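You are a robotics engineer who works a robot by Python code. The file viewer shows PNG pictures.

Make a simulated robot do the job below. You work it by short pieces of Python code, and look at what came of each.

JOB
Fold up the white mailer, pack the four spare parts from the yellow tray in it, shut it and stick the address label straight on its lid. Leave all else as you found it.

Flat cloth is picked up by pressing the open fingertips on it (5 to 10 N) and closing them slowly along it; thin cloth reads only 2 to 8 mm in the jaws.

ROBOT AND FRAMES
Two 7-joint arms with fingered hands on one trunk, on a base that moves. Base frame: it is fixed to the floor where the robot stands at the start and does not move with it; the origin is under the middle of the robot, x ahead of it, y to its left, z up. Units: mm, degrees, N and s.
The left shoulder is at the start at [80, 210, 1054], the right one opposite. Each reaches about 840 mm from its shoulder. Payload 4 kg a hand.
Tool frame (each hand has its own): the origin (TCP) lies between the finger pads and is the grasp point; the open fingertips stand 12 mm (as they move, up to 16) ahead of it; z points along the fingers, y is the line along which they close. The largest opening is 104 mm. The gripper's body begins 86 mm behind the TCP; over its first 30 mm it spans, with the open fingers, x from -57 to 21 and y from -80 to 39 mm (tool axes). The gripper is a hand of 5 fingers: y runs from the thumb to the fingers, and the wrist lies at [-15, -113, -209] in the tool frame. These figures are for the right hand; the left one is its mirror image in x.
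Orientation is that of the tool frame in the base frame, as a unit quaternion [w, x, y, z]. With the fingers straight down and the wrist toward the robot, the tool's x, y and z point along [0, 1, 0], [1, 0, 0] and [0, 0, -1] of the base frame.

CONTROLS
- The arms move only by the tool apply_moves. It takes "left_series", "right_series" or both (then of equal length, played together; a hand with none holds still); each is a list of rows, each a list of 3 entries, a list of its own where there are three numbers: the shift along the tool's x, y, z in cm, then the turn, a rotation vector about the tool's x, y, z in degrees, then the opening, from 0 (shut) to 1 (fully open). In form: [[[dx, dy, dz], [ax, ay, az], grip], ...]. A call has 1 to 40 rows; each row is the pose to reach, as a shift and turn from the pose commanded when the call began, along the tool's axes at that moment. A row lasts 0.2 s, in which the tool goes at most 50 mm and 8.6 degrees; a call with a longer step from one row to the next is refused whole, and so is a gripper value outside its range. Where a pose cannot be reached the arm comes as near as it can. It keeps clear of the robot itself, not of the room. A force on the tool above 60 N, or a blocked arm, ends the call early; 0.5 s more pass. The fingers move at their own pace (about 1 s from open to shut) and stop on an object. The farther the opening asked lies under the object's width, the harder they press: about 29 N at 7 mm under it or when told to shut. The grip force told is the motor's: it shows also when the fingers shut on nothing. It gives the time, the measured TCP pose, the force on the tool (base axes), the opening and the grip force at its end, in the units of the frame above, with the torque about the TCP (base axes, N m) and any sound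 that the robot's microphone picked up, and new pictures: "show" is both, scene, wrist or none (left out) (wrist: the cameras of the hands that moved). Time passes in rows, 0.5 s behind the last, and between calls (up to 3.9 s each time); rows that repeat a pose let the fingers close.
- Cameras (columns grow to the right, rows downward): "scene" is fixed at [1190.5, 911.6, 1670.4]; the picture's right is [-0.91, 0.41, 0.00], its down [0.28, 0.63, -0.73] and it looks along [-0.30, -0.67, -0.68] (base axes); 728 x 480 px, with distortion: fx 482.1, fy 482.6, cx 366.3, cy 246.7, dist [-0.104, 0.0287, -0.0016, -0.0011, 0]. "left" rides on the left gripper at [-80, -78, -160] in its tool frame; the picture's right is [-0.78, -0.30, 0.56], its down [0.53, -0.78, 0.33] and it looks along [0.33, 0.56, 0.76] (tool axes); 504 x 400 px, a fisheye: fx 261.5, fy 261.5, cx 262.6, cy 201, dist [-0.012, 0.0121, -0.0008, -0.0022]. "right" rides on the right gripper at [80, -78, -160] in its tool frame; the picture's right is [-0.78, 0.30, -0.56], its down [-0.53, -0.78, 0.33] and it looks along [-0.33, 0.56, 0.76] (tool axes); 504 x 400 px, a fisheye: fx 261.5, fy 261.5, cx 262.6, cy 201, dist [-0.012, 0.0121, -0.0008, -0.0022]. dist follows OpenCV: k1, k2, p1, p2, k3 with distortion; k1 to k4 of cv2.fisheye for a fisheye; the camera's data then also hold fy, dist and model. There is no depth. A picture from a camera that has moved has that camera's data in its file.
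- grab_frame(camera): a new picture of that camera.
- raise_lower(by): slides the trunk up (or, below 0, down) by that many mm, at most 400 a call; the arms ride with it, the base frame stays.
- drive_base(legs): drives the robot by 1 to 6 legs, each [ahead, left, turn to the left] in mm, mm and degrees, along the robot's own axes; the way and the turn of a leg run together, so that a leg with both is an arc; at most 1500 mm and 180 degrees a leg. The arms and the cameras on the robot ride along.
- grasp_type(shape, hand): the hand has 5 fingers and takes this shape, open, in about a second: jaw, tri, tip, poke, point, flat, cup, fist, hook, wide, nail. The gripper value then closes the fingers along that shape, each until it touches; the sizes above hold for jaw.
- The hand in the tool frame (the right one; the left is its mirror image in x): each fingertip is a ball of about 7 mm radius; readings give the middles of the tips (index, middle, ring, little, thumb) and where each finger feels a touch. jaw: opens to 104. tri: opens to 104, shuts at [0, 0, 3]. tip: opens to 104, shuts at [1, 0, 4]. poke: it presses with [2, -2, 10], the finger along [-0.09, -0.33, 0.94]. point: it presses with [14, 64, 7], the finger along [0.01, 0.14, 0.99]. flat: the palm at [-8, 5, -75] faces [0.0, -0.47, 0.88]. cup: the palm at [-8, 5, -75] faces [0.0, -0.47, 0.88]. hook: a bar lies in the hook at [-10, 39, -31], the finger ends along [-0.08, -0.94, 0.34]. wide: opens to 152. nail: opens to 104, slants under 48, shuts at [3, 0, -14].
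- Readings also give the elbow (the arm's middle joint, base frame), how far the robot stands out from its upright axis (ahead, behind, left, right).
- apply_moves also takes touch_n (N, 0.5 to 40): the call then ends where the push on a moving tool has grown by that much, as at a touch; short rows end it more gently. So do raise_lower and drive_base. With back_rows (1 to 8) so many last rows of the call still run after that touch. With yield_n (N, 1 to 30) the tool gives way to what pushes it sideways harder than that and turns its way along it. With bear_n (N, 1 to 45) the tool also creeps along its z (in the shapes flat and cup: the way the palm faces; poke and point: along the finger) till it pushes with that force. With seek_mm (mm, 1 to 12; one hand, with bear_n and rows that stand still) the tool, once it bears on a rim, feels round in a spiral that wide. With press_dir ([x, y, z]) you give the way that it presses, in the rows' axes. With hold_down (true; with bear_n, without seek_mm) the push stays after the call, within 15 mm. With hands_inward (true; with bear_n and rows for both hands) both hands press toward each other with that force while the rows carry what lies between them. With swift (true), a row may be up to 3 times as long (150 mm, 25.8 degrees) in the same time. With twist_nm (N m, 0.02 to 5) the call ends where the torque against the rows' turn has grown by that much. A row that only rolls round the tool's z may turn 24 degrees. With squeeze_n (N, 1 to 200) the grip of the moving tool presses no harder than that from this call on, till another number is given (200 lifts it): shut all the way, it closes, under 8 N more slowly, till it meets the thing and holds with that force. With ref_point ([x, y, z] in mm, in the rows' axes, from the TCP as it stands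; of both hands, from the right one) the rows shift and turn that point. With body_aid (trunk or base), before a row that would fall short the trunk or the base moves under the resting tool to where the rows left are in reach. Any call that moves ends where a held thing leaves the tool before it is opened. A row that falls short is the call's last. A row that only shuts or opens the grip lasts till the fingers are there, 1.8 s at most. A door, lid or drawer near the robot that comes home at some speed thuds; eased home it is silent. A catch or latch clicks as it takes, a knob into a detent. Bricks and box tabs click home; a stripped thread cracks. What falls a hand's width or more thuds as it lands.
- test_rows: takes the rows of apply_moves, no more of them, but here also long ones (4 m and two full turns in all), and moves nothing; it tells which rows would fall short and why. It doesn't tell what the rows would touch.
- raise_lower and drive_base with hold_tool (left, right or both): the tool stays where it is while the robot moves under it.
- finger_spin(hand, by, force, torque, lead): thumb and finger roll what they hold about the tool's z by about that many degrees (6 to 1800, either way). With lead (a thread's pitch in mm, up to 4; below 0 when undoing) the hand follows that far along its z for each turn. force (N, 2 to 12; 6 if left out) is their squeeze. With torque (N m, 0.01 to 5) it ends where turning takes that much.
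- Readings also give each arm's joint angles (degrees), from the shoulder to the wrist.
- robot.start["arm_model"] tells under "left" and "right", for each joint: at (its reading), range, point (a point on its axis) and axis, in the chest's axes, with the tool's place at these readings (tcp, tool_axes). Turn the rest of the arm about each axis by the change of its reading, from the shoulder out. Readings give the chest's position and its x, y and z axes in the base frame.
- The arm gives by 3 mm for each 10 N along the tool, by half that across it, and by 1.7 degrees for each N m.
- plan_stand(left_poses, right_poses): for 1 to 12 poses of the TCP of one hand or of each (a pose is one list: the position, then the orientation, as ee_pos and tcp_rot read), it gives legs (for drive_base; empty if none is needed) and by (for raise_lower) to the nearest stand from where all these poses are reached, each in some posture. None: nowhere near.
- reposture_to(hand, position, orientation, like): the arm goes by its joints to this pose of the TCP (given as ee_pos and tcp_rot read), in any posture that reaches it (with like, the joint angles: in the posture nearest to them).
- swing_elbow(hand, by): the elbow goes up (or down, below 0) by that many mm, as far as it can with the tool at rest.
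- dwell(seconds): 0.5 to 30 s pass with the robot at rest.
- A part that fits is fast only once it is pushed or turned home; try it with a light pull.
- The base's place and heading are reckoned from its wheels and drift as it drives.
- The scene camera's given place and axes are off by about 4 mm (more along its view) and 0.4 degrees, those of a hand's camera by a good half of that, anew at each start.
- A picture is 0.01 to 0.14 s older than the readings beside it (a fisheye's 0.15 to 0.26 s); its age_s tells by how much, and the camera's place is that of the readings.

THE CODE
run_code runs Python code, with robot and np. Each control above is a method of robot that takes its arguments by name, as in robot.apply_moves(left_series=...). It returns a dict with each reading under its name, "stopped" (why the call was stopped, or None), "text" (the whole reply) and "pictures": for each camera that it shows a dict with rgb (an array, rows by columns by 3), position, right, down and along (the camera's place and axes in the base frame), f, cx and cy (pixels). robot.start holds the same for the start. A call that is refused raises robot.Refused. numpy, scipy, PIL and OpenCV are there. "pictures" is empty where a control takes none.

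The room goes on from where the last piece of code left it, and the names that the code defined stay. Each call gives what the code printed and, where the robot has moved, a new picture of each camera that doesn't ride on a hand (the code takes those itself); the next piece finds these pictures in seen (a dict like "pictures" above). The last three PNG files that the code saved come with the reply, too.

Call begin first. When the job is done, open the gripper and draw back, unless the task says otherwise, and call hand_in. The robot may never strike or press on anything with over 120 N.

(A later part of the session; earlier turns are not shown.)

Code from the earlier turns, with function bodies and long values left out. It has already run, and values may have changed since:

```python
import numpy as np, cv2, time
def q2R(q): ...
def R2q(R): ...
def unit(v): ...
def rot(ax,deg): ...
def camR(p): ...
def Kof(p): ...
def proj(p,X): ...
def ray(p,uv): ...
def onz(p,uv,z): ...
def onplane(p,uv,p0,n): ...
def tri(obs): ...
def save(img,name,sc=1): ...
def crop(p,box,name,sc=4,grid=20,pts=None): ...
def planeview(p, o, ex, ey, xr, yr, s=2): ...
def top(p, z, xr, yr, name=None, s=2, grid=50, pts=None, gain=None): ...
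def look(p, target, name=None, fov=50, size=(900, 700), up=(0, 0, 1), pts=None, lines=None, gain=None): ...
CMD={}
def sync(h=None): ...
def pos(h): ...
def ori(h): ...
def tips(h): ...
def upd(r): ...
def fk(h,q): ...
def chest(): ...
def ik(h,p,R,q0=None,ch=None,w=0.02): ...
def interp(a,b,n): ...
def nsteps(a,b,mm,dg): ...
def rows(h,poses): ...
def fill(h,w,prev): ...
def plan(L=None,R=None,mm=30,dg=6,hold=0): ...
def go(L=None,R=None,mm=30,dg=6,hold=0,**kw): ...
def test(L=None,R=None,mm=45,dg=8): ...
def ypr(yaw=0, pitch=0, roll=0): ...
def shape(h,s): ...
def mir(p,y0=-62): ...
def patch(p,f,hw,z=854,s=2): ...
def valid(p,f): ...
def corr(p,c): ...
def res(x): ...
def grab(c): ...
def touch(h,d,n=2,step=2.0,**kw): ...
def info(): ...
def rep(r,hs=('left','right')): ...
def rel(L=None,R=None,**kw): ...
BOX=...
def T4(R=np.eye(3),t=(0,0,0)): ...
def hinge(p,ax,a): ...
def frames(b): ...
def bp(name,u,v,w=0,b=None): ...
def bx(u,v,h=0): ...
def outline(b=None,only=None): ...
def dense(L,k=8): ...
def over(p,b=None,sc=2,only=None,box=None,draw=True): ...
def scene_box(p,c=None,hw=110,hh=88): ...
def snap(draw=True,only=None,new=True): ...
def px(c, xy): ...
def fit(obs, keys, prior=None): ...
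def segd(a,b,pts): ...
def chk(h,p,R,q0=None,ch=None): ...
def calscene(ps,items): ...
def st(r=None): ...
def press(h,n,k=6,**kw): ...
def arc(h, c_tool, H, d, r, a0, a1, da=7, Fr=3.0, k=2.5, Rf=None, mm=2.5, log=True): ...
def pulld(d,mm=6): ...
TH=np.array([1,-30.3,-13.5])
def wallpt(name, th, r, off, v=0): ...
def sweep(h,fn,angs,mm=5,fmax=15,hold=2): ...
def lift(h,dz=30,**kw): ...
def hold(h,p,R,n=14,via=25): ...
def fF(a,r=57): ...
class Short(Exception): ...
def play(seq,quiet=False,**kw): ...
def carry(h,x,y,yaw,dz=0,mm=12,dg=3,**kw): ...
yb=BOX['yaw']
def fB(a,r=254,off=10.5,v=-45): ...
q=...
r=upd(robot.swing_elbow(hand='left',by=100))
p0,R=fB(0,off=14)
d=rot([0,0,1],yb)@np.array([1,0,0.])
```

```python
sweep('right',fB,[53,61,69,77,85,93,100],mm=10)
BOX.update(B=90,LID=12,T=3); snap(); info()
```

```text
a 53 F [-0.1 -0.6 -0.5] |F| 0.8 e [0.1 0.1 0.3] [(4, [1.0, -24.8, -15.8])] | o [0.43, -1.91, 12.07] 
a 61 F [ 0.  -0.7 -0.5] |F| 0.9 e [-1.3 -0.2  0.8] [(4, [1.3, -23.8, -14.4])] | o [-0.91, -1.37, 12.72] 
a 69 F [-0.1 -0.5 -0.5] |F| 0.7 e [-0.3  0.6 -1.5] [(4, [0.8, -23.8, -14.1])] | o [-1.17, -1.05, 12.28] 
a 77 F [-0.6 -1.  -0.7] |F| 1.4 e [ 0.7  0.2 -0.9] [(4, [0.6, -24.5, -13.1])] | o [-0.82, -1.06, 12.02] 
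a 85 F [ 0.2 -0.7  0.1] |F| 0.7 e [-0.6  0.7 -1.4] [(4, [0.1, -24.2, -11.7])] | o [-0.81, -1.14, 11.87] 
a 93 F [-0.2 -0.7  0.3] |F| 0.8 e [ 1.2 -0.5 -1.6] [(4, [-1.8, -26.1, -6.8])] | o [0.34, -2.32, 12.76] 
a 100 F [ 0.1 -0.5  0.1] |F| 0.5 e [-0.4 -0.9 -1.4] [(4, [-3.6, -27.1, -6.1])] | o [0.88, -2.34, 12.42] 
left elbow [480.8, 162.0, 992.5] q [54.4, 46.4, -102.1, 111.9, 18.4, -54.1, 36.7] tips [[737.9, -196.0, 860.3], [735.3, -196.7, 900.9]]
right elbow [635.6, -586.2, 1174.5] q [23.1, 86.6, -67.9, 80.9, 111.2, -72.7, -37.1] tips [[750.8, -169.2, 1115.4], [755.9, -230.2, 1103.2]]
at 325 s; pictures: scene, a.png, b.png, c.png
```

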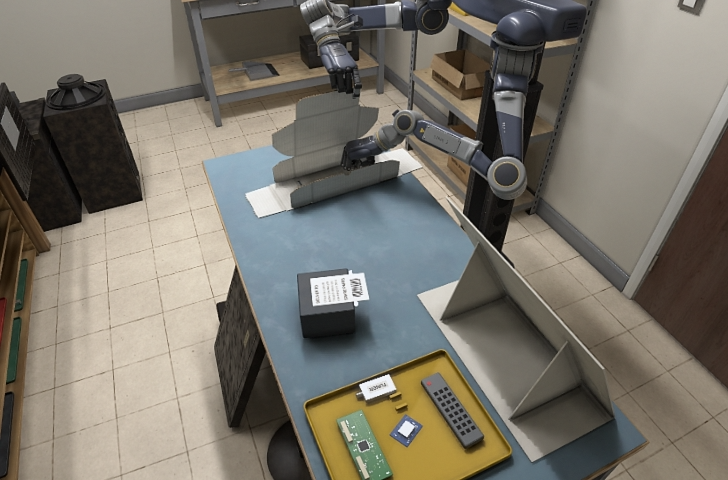

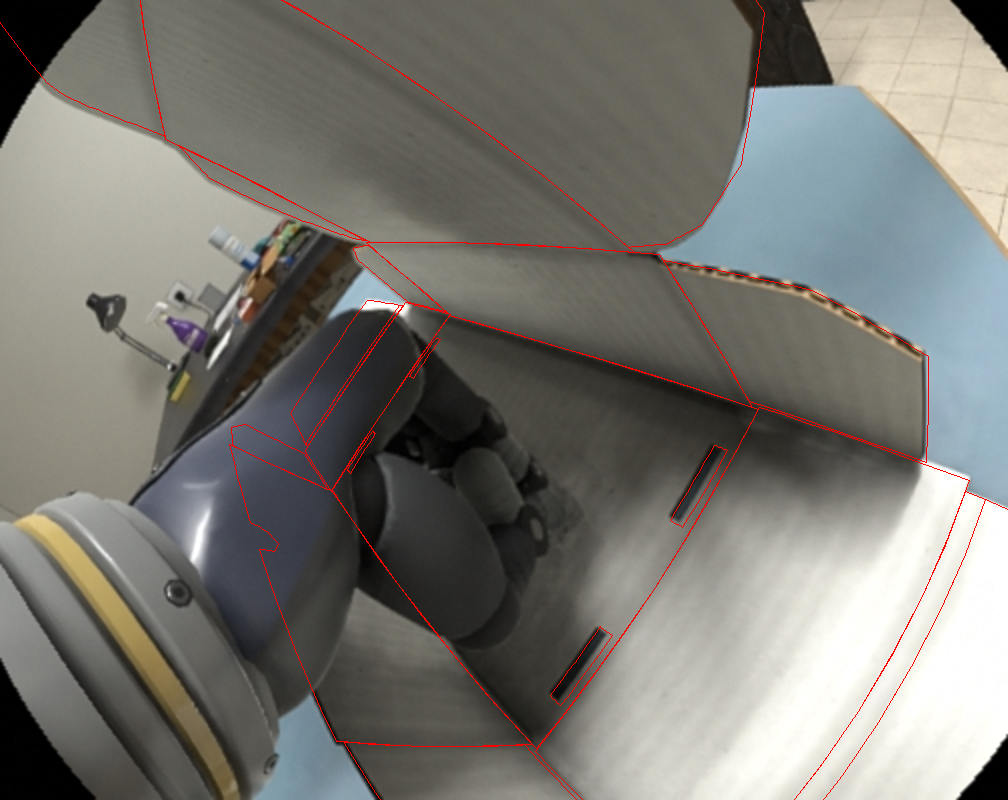

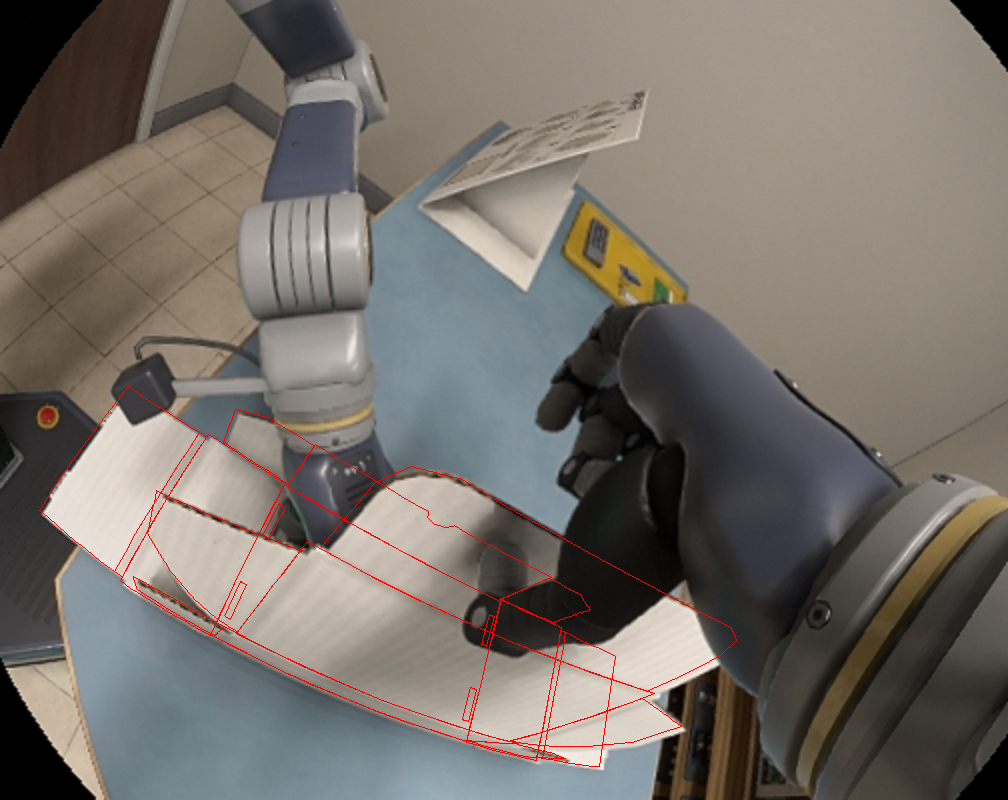

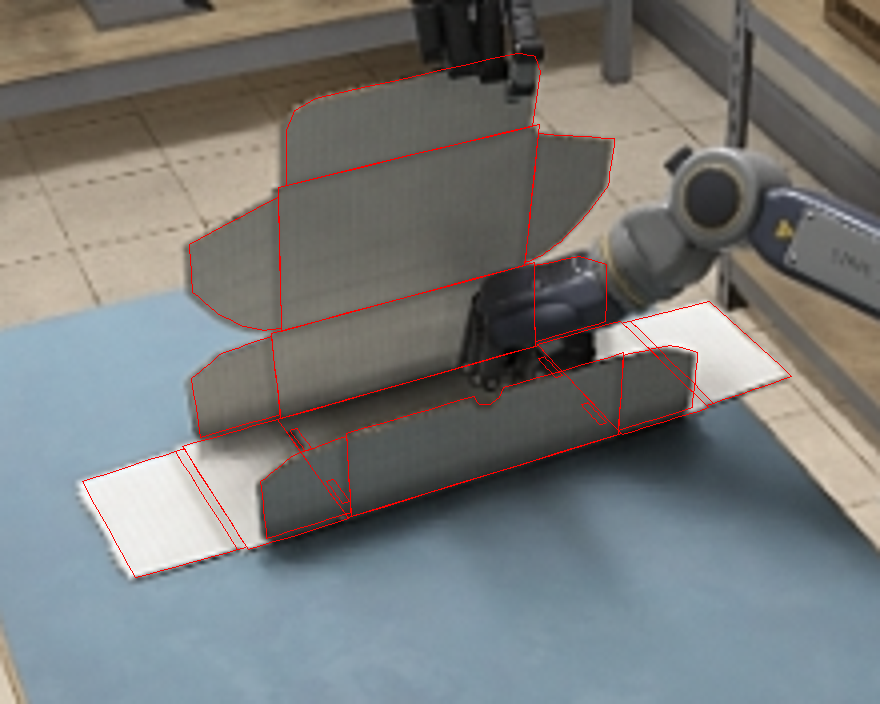

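```python
go(R=[fB(a) for a in(92,84,76,68,60,52,46)],mm=14,hold=2)
lift('left',25)
Rh=ypr(-38,20); hp=bx(32,-204,9.5); print(hp)
chk('left',hp,Rh)
go(L=[(bx(15,-60,85),),(bx(25,-190,85),Rh)],mm=20,quiet=True)
hold('left',hp,Rh,12); info()
BOX.update(B=56,LID=0,T=0); snap()
test(R=[fB(a) for a in(60,80,100,110,120,130,138)])
```

```text
t=330.0 R p=[771.1, -410.8, 1026.2] F=[0.15, -0.03, -0.13]m open=47.0 gf=0.0
  left_still pressing with: 12
  left_touch: [[-7.0, -6.4, 7.4], None, None, None, None]
[ 597.2 -238.7  862.2]
left q [  69.   45. -143.  129.  -22.  -54.   60.] err 0.0 0.0 elbow [436. 181. 998.] wrist [ 466. -117. 1020.] board gap 192
t=337.3 L p=[595.9, -239.8, 861.6] F=[-0.2, 1.85, 10.37]m open=0.0 gf=0.1
  left_still pressing with: 12
  left_touch: [[-4.0, 3.0, 9.5], None, None, None, None]
left elbow [427.7, 184.3, 995.9] q [71.1, 44.2, -144.4, 129.3, -22.7, -53.4, 60.2] tips [[595.3, -241.9, 858.6], [579.5, -234.5, 899.0]]
right elbow [528.7, -677.0, 1081.3] q [51.3, 68.5, -63.7, 75.8, 117.2, -91.0, -69.0] tips [[769.4, -388.3, 1050.6], [772.9, -445.9, 1029.4]]
every row is in reach
right fingertips at the last pose, as now bent (base frame): [[740.0, -20.0, 1036.0], [753.0, -57.0, 1066.0], [769.0, -59.0, 1073.0], [781.0, -60.0, 1080.0], [744.0, -81.0, 1030.0]]
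at 337 s; pictures: scene, a.png, b.png, c.png
```

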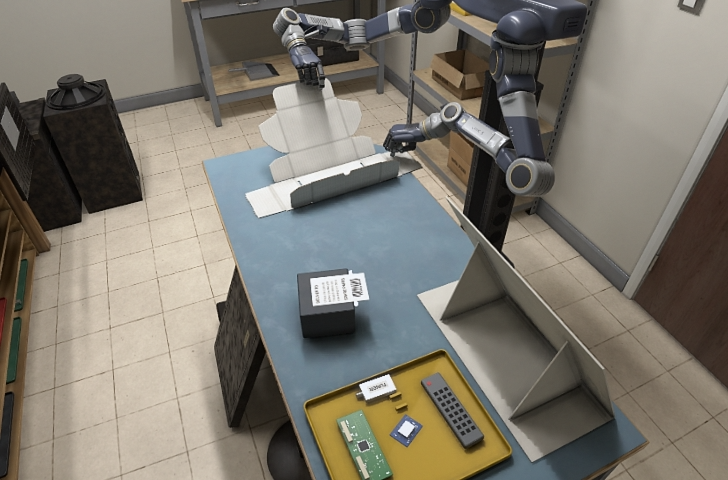

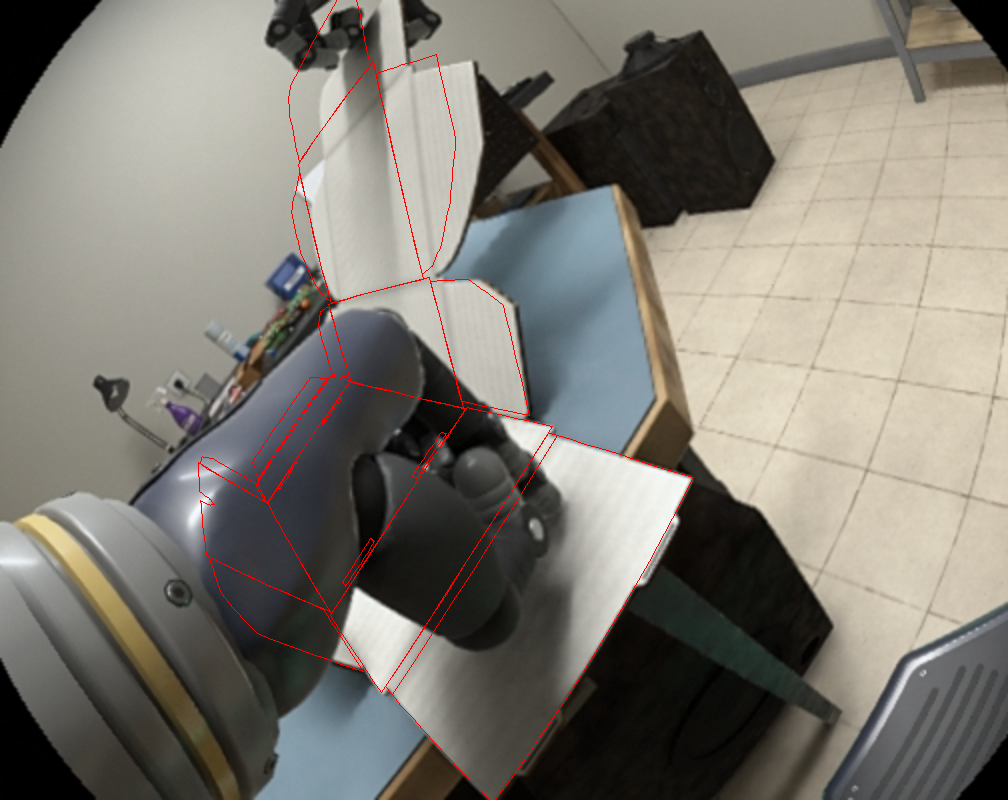

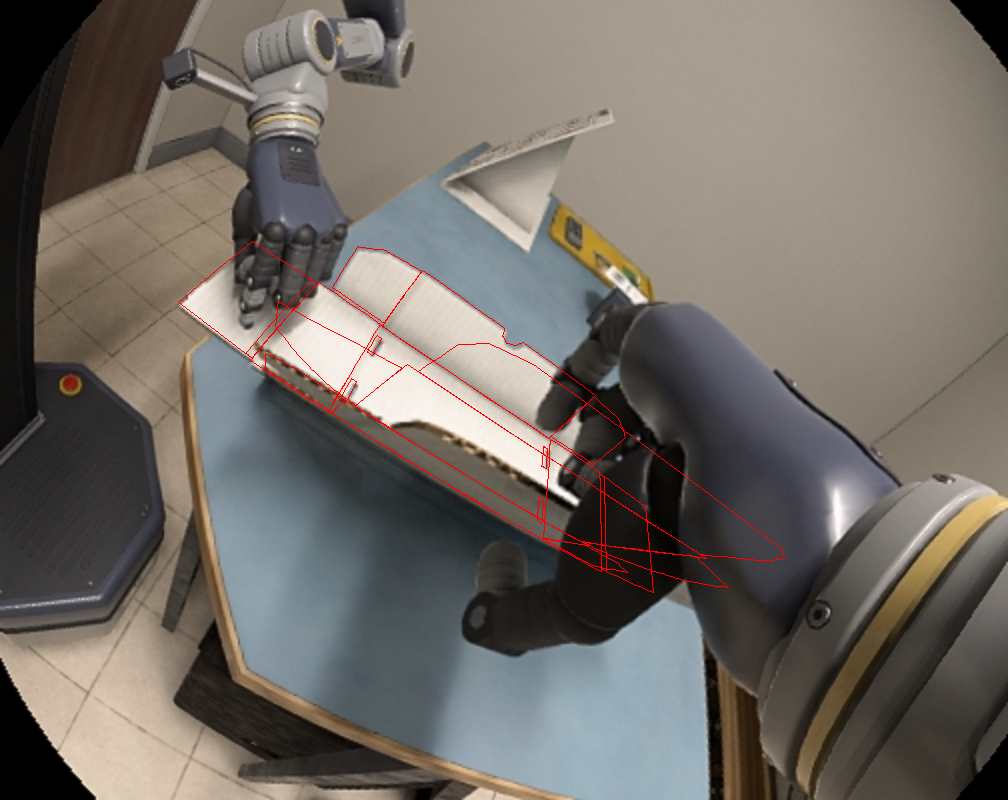

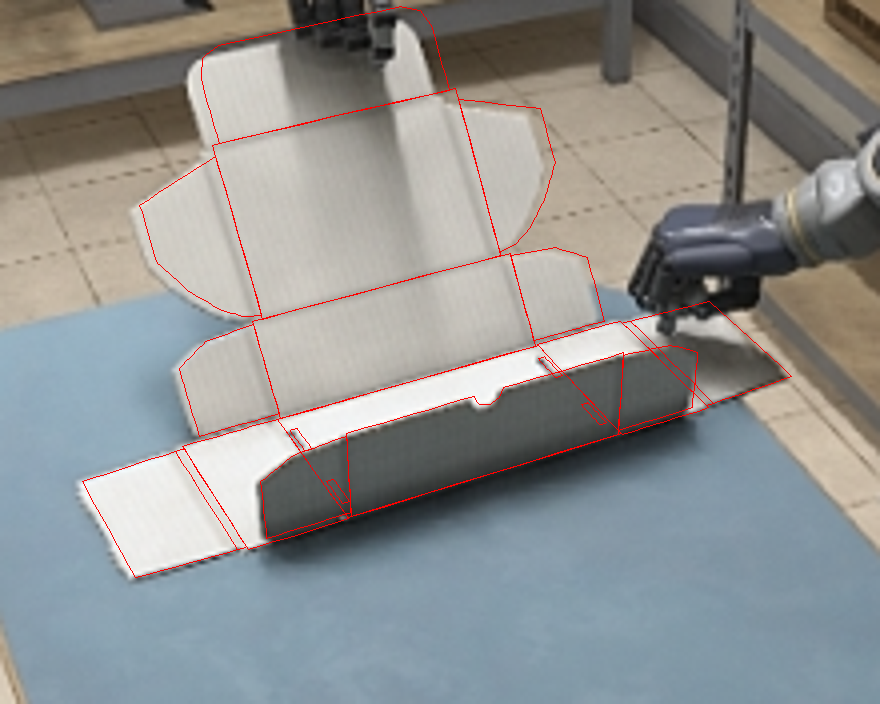

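```python
def fB(a,r=254,off=10.5,v=-55):
    R=ypr(yb+180,np.interp(a,[0,40,90,140],[24,22,12,3])); return (wallpt('B',a,r,off,v)-R@TH,R)
go(R=[fB(a) for a in(50,58,66,74,82,90)],mm=12,hold=1)
sweep('right',fB,[98,106,114,121],mm=10)
BOX.update(B=111,LID=12,T=3); snap()
```

```text
t=341.7 R p=[747.8, -239.1, 1100.1] F=[-0.2, -0.4, -0.2] open=47.0 gf=0.1
  left_still pressing with: 12
  left_touch: [[-4.8, 4.3, 11.3], None, None, None, None]
  right_touch: [None, None, None, None, [0.3, -23.0, -13.1]]
a 98 F [-0.2 -0.2 -0.1] |F| 0.3 e [-0.1 -0.7  1.6] [(4, [-2.1, -25.7, -6.9])] | o [-1.19, 2.35, 11.41] 
a 106 F [-0.1 -0.4  0.1] |F| 0.4 e [-0.6 -1.1 -1. ] [(4, [-3.2, -26.4, -6.2])] | o [-0.82, 2.13, 12.03] 
a 114 F [-0.3 -0.7  0.3] |F| 0.8 e [-0.1 -0.6 -0.3] [(4, [-2.0, -25.0, -5.8])] | o [-1.15, 0.76, 12.37] 
a 121 F [ 0.4 -0.6  0.3] |F| 0.8 e [-1.5 -1.  -0.9] [(4, [-1.7, -26.6, -5.7])] | o [-0.73, 1.12, 11.24]
at 348 s; pictures: scene, a.png, b.png, c.png
```

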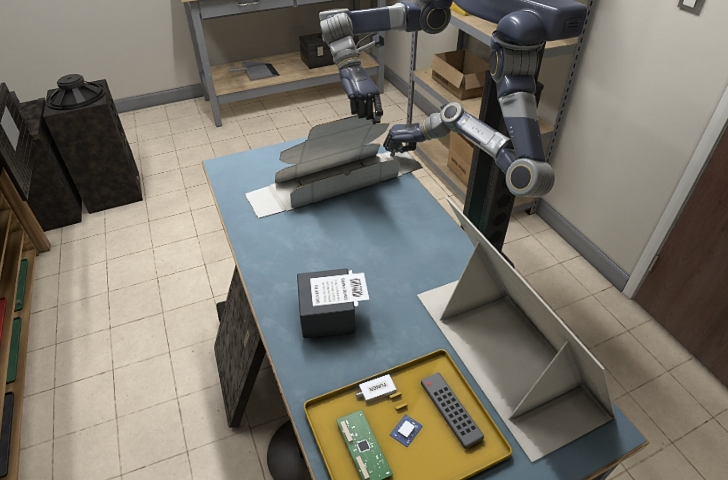

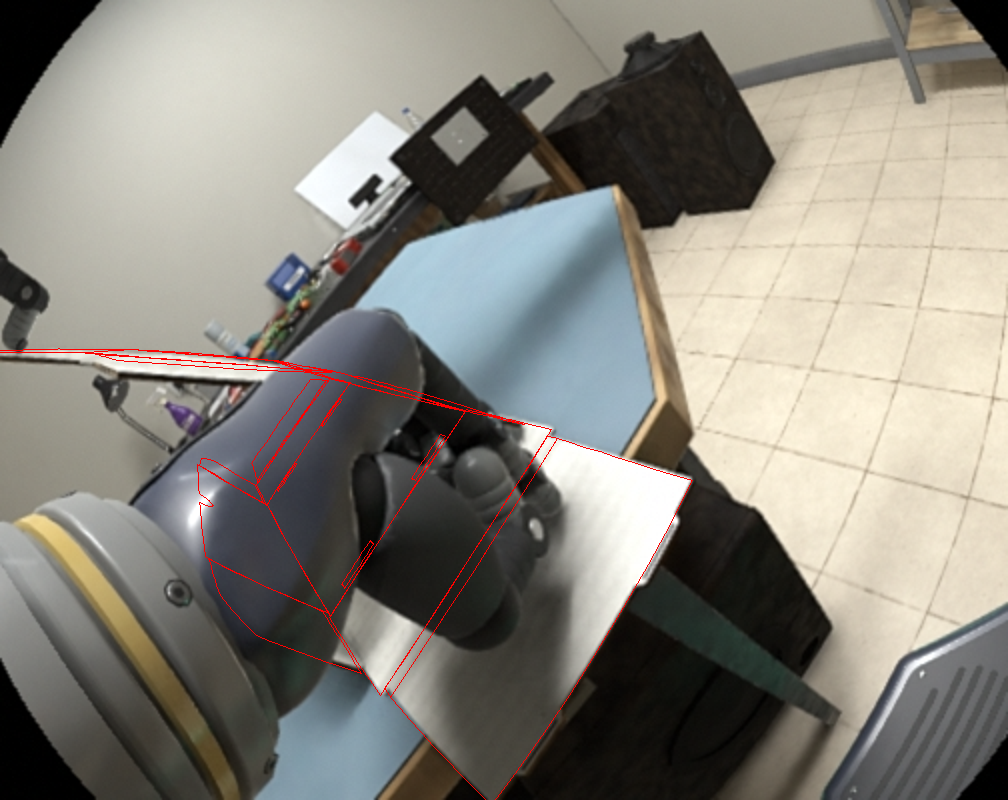

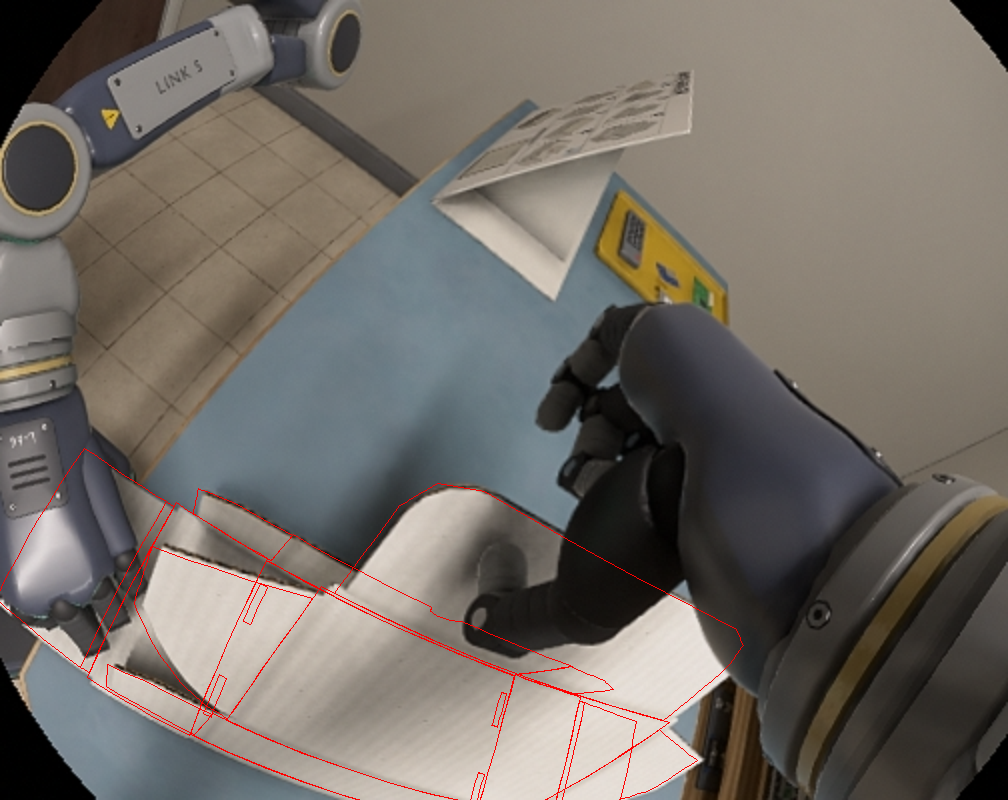

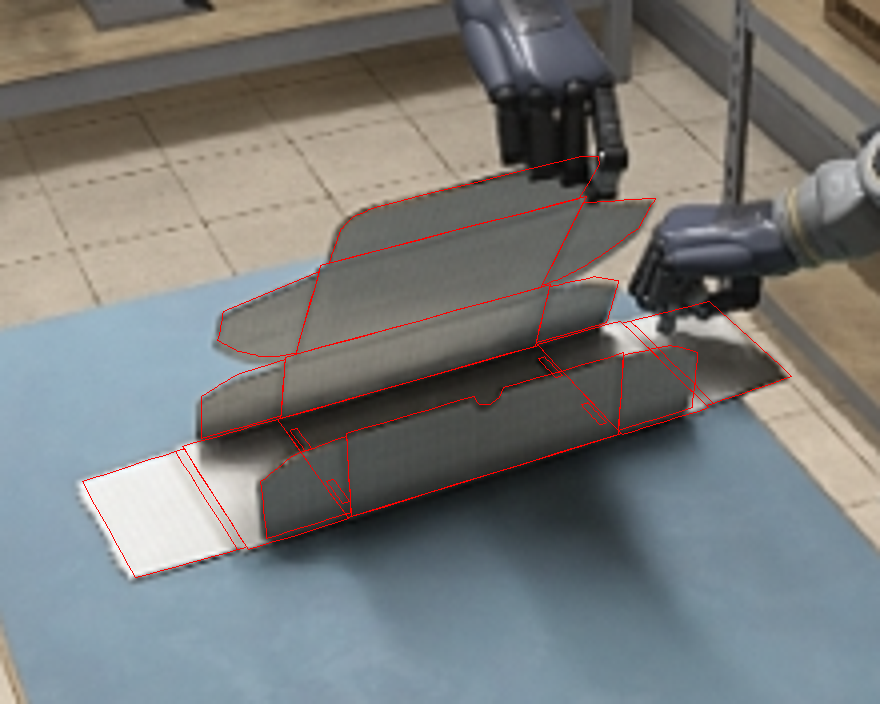

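```python
sweep('right',fB,[128,135],mm=8)
PIC1={c:grab(c) for c in('scene','right')}
go(R=[fB(a) for a in(128,120,112,104,96,88,82)],mm=14,hold=2)
BOX.update(B=90,LID=0,T=0); snap()
over(PIC1['scene'],dict(BOX,B=125,LID=12,T=3),sc=4,box=scene_box(PIC1['scene'])).save('a.png')
```

```text
a 128 F [ 0.1 -0.9  0.6] |F| 1.1 e [-1.2 -0.2 -1. ] [(4, [-2.6, -25.7, -6.0])] | o [-1.32, 1.85, 12.35] 
a 135 F [ 0.  -0.3  0.4] |F| 0.5 e [-0.8 -0.2 -0.6] [(4, [-1.2, -26.2, -5.6])] | o [0.03, 0.64, 11.53] 
t=355.4 R p=[750.6, -274.8, 1097.8] F=[0.17, -0.25, -0.08]m open=47.1 gf=0.0
  left_still pressing with: 12
  left_touch: [[-3.6, 6.1, 10.9], None, None, None, None]
at 355 s; pictures: scene, b.png, c.png, a.png
```

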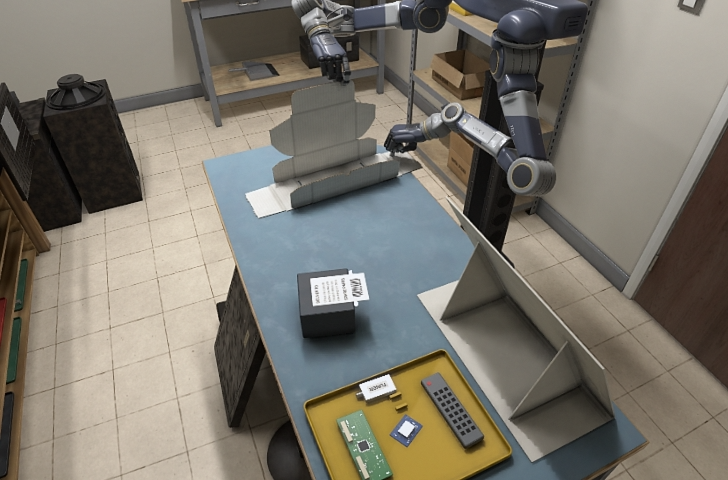

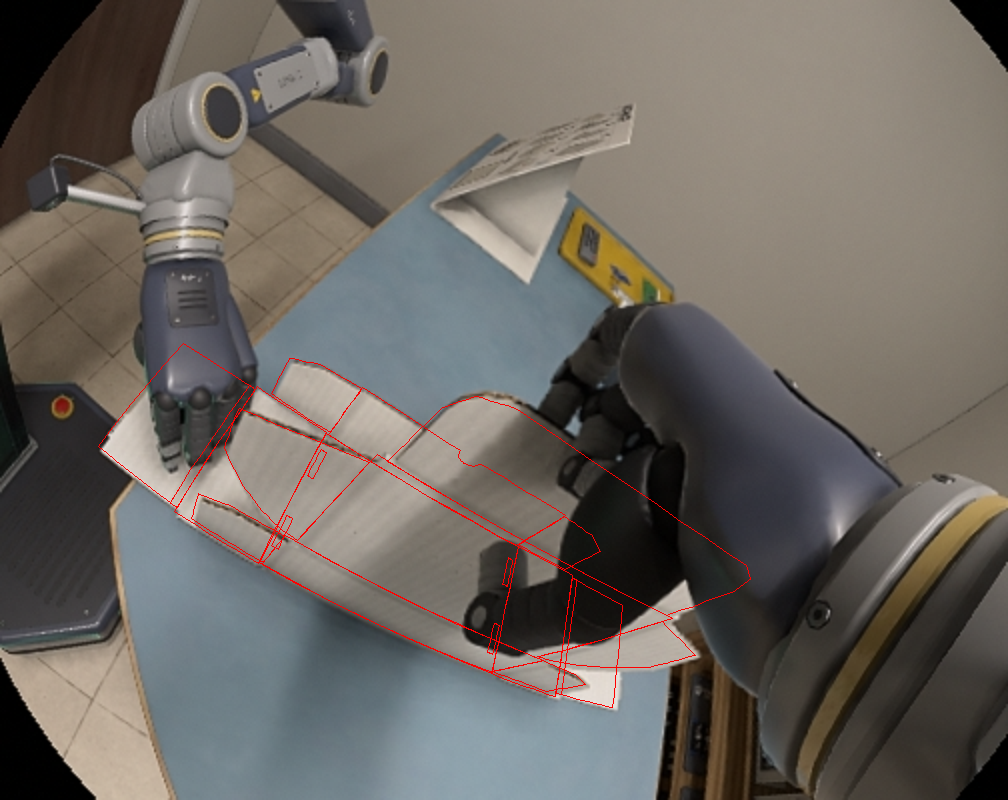

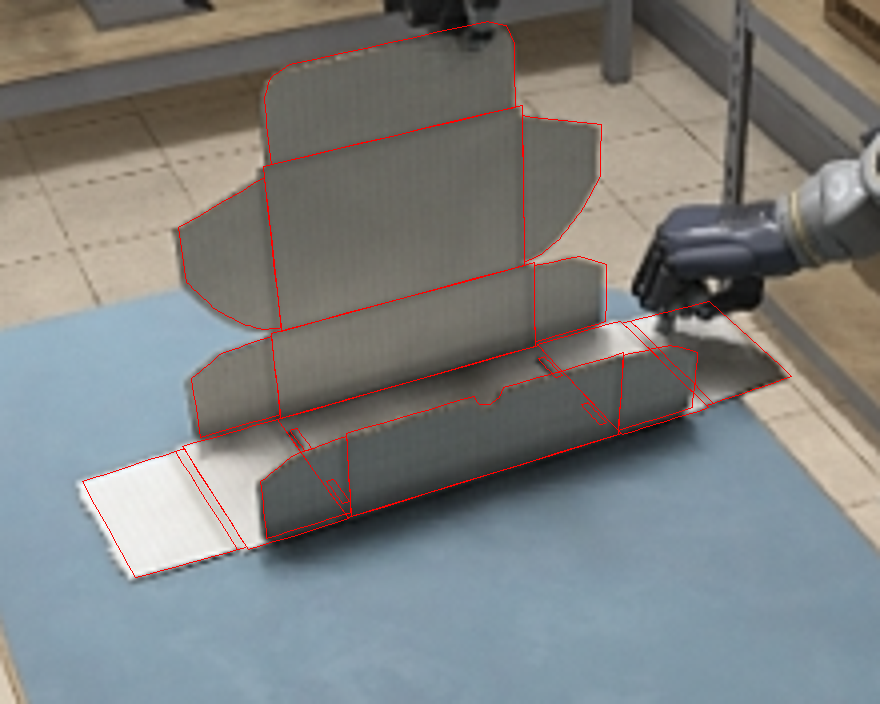

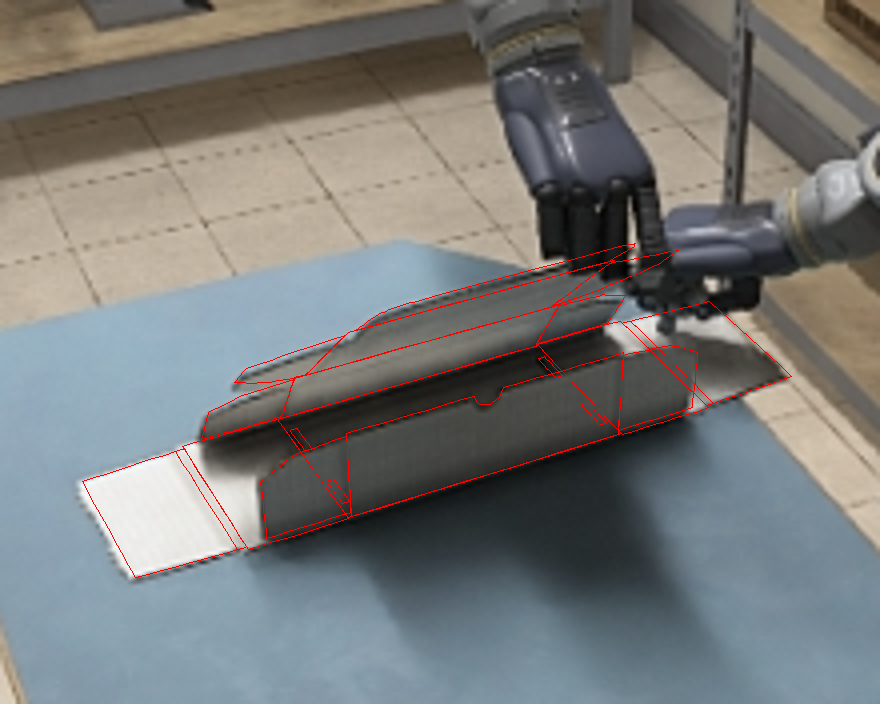

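```python
go(R=[(CMD['right'][0]+[0,18,5],),(CMD['right'][0]+[0,18,50],),([720,-480,1130],ypr(55,10))],mm=20,quiet=True)
lift('left',100)
go(L=[([640,-130,990],ypr(-50,10),1)],quiet=True,hold=1); shape('left','jaw')
g0=bp('F',-66.5-50,25,-1.3); print(g0)
go(L=[(g0+[0,10,75],ypr(yb,4),.35),(g0+[0,0,60],),(g0,)],mm=18,hold=2); info()
snap()
```

```text
[ 818.  -118.9  902.5]
t=369.1 L p=[818.8, -117.7, 901.3] F=[0.18, -0.3, 0.19]m open=36.0 gf=0.1
left elbow [562.3, 170.8, 1094.9] q [41.6, 69.8, -82.6, 71.7, 104.3, -69.2, -63.9] tips [[814.7, -143.6, 899.3], [817.1, -91.6, 896.3]]
right elbow [431.0, -742.9, 1151.0] q [75.2, 82.8, -57.5, 104.0, 110.9, -80.5, -23.9] tips [[735.7, -458.7, 1149.4], [701.3, -508.6, 1139.6]]
at 369 s; pictures: scene, a.png, b.png, c.png
```

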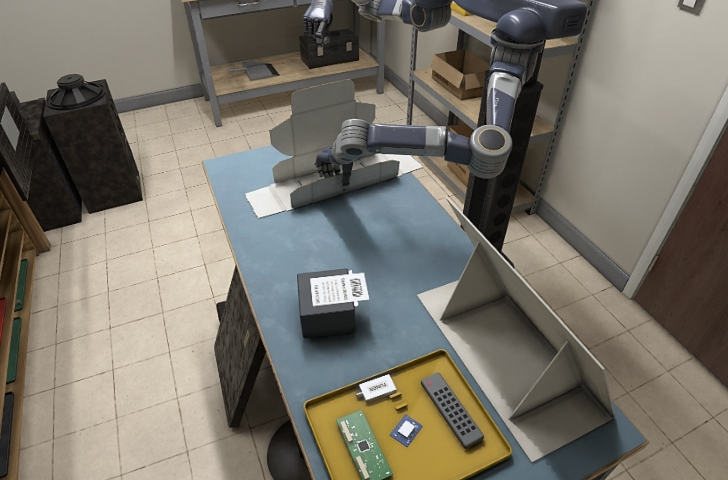

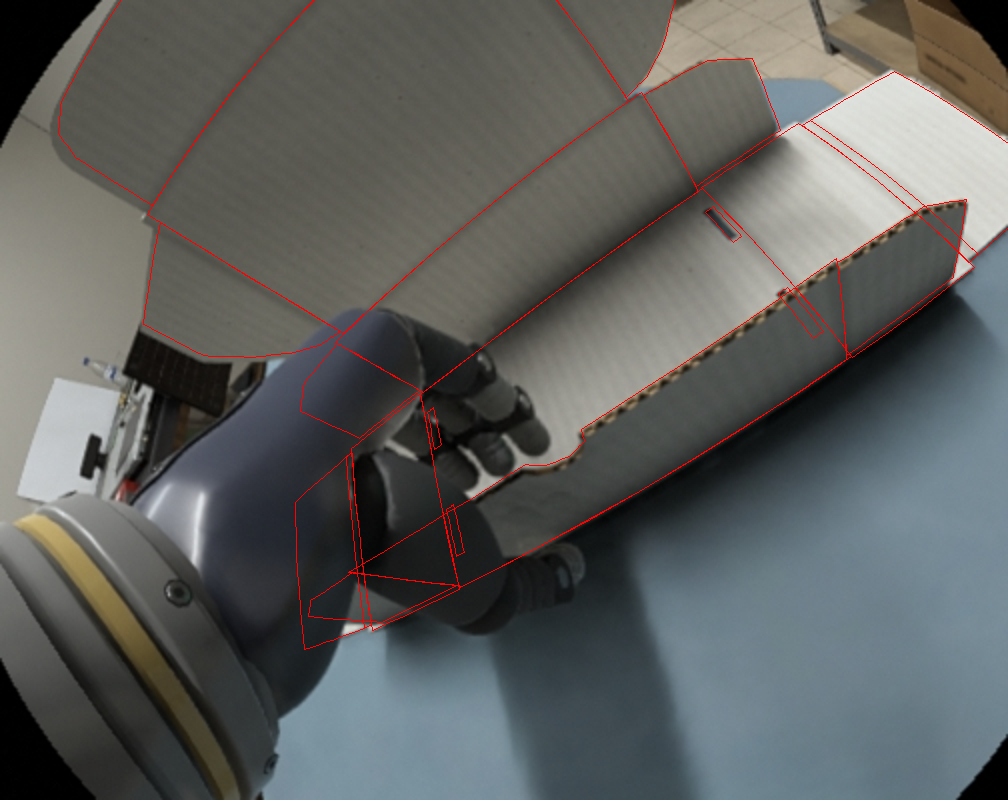

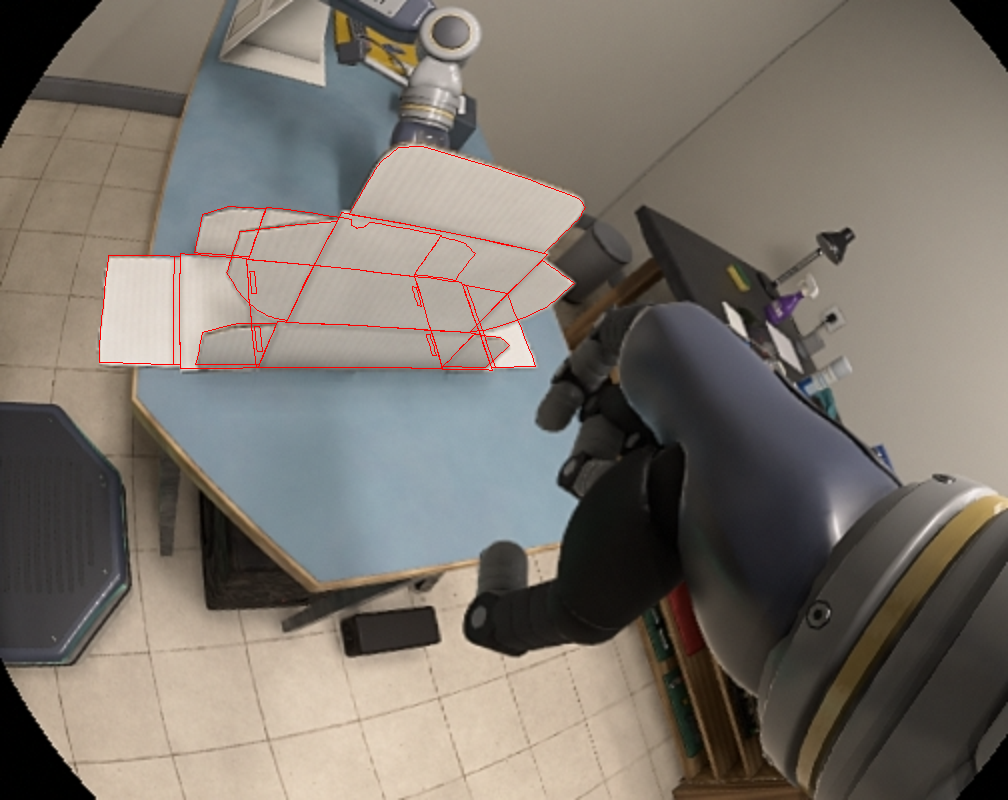

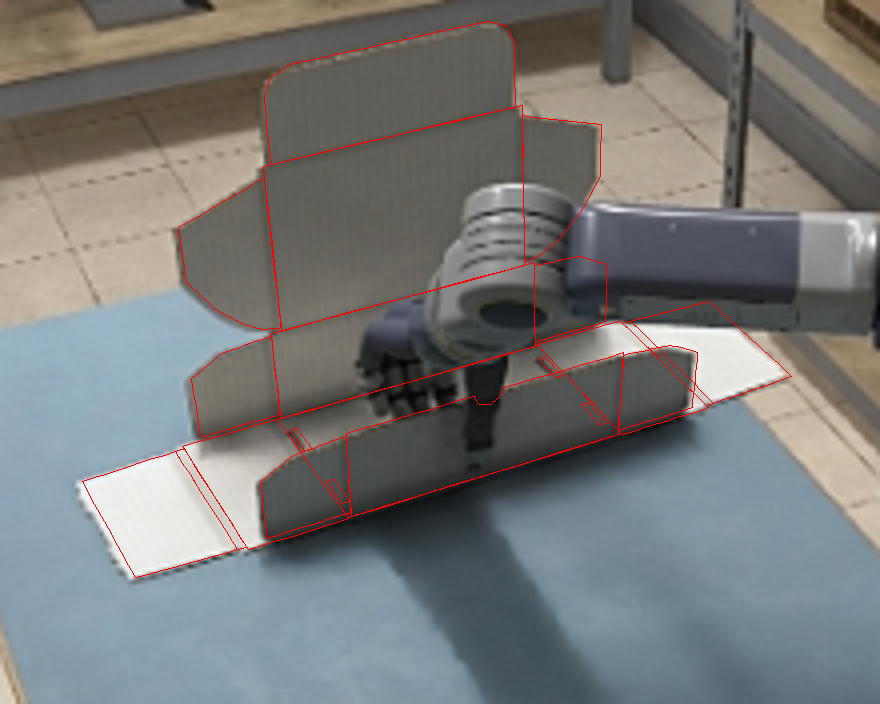

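```python
go(L=[(None,None,0)],hold=4,squeeze_n=22)
carry('left',770,-225,-45,dz=1); info()
carry('left',748,-250,-4); info()
snap()
```

```text
t=371.7 L p=[818.5, -117.8, 901.2] F=[-0.12, 0.07, 0.25]m open=0.0 gf=21.6
  left_touch: [[-7.5, -0.1, 5.0], [10.5, -1.4, 3.1], [26.4, -1.5, 1.1], [42.9, -3.1, -11.9], [-0.4, -3.8, 2.7]]
t=375.2 L p=[737.2, -156.8, 903.4] F=[-0.44, 0.08, 0.24]m open=0.0 gf=21.6
  left_touch: [[-4.5, 0.8, 4.6], [10.4, -0.9, 3.5], [26.4, -1.7, -0.8], [43.4, -4.5, -11.9], [0.4, -2.6, 3.5]]
left elbow [509.1, 204.8, 1082.9] q [54.9, 67.3, -96.9, 112.1, 55.4, -52.9, 16.6] tips [[736.9, -164.1, 898.8], [731.4, -151.8, 899.7]]
right elbow [429.4, -745.0, 1151.6] q [75.0, 83.2, -57.2, 103.6, 111.2, -80.7, -23.7] tips [[735.7, -458.5, 1149.4], [701.3, -508.5, 1139.6]]
t=378.7 L p=[680.6, -220.5, 903.4] F=[-0.46, -0.23, 0.06]m open=0.0 gf=21.9
  left_touch: [[-5.0, 0.9, 4.8], [10.0, -0.9, 4.0], [27.0, -1.9, 0.6], [44.4, -4.0, -13.1], [1.1, -3.1, 2.8]]
left elbow [561.9, 84.9, 999.8] q [26.2, 48.0, -92.9, 120.6, 9.5, -100.5, 74.4] tips [[685.2, -226.2, 898.8], [672.9, -220.5, 899.7]]
right elbow [431.4, -741.9, 1150.9] q [75.1, 83.0, -57.4, 103.8, 111.1, -80.5, -23.8] tips [[735.6, -459.2, 1149.3], [701.2, -509.1, 1139.5]]
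at 379 s; pictures: scene, a.png, b.png, c.png
```

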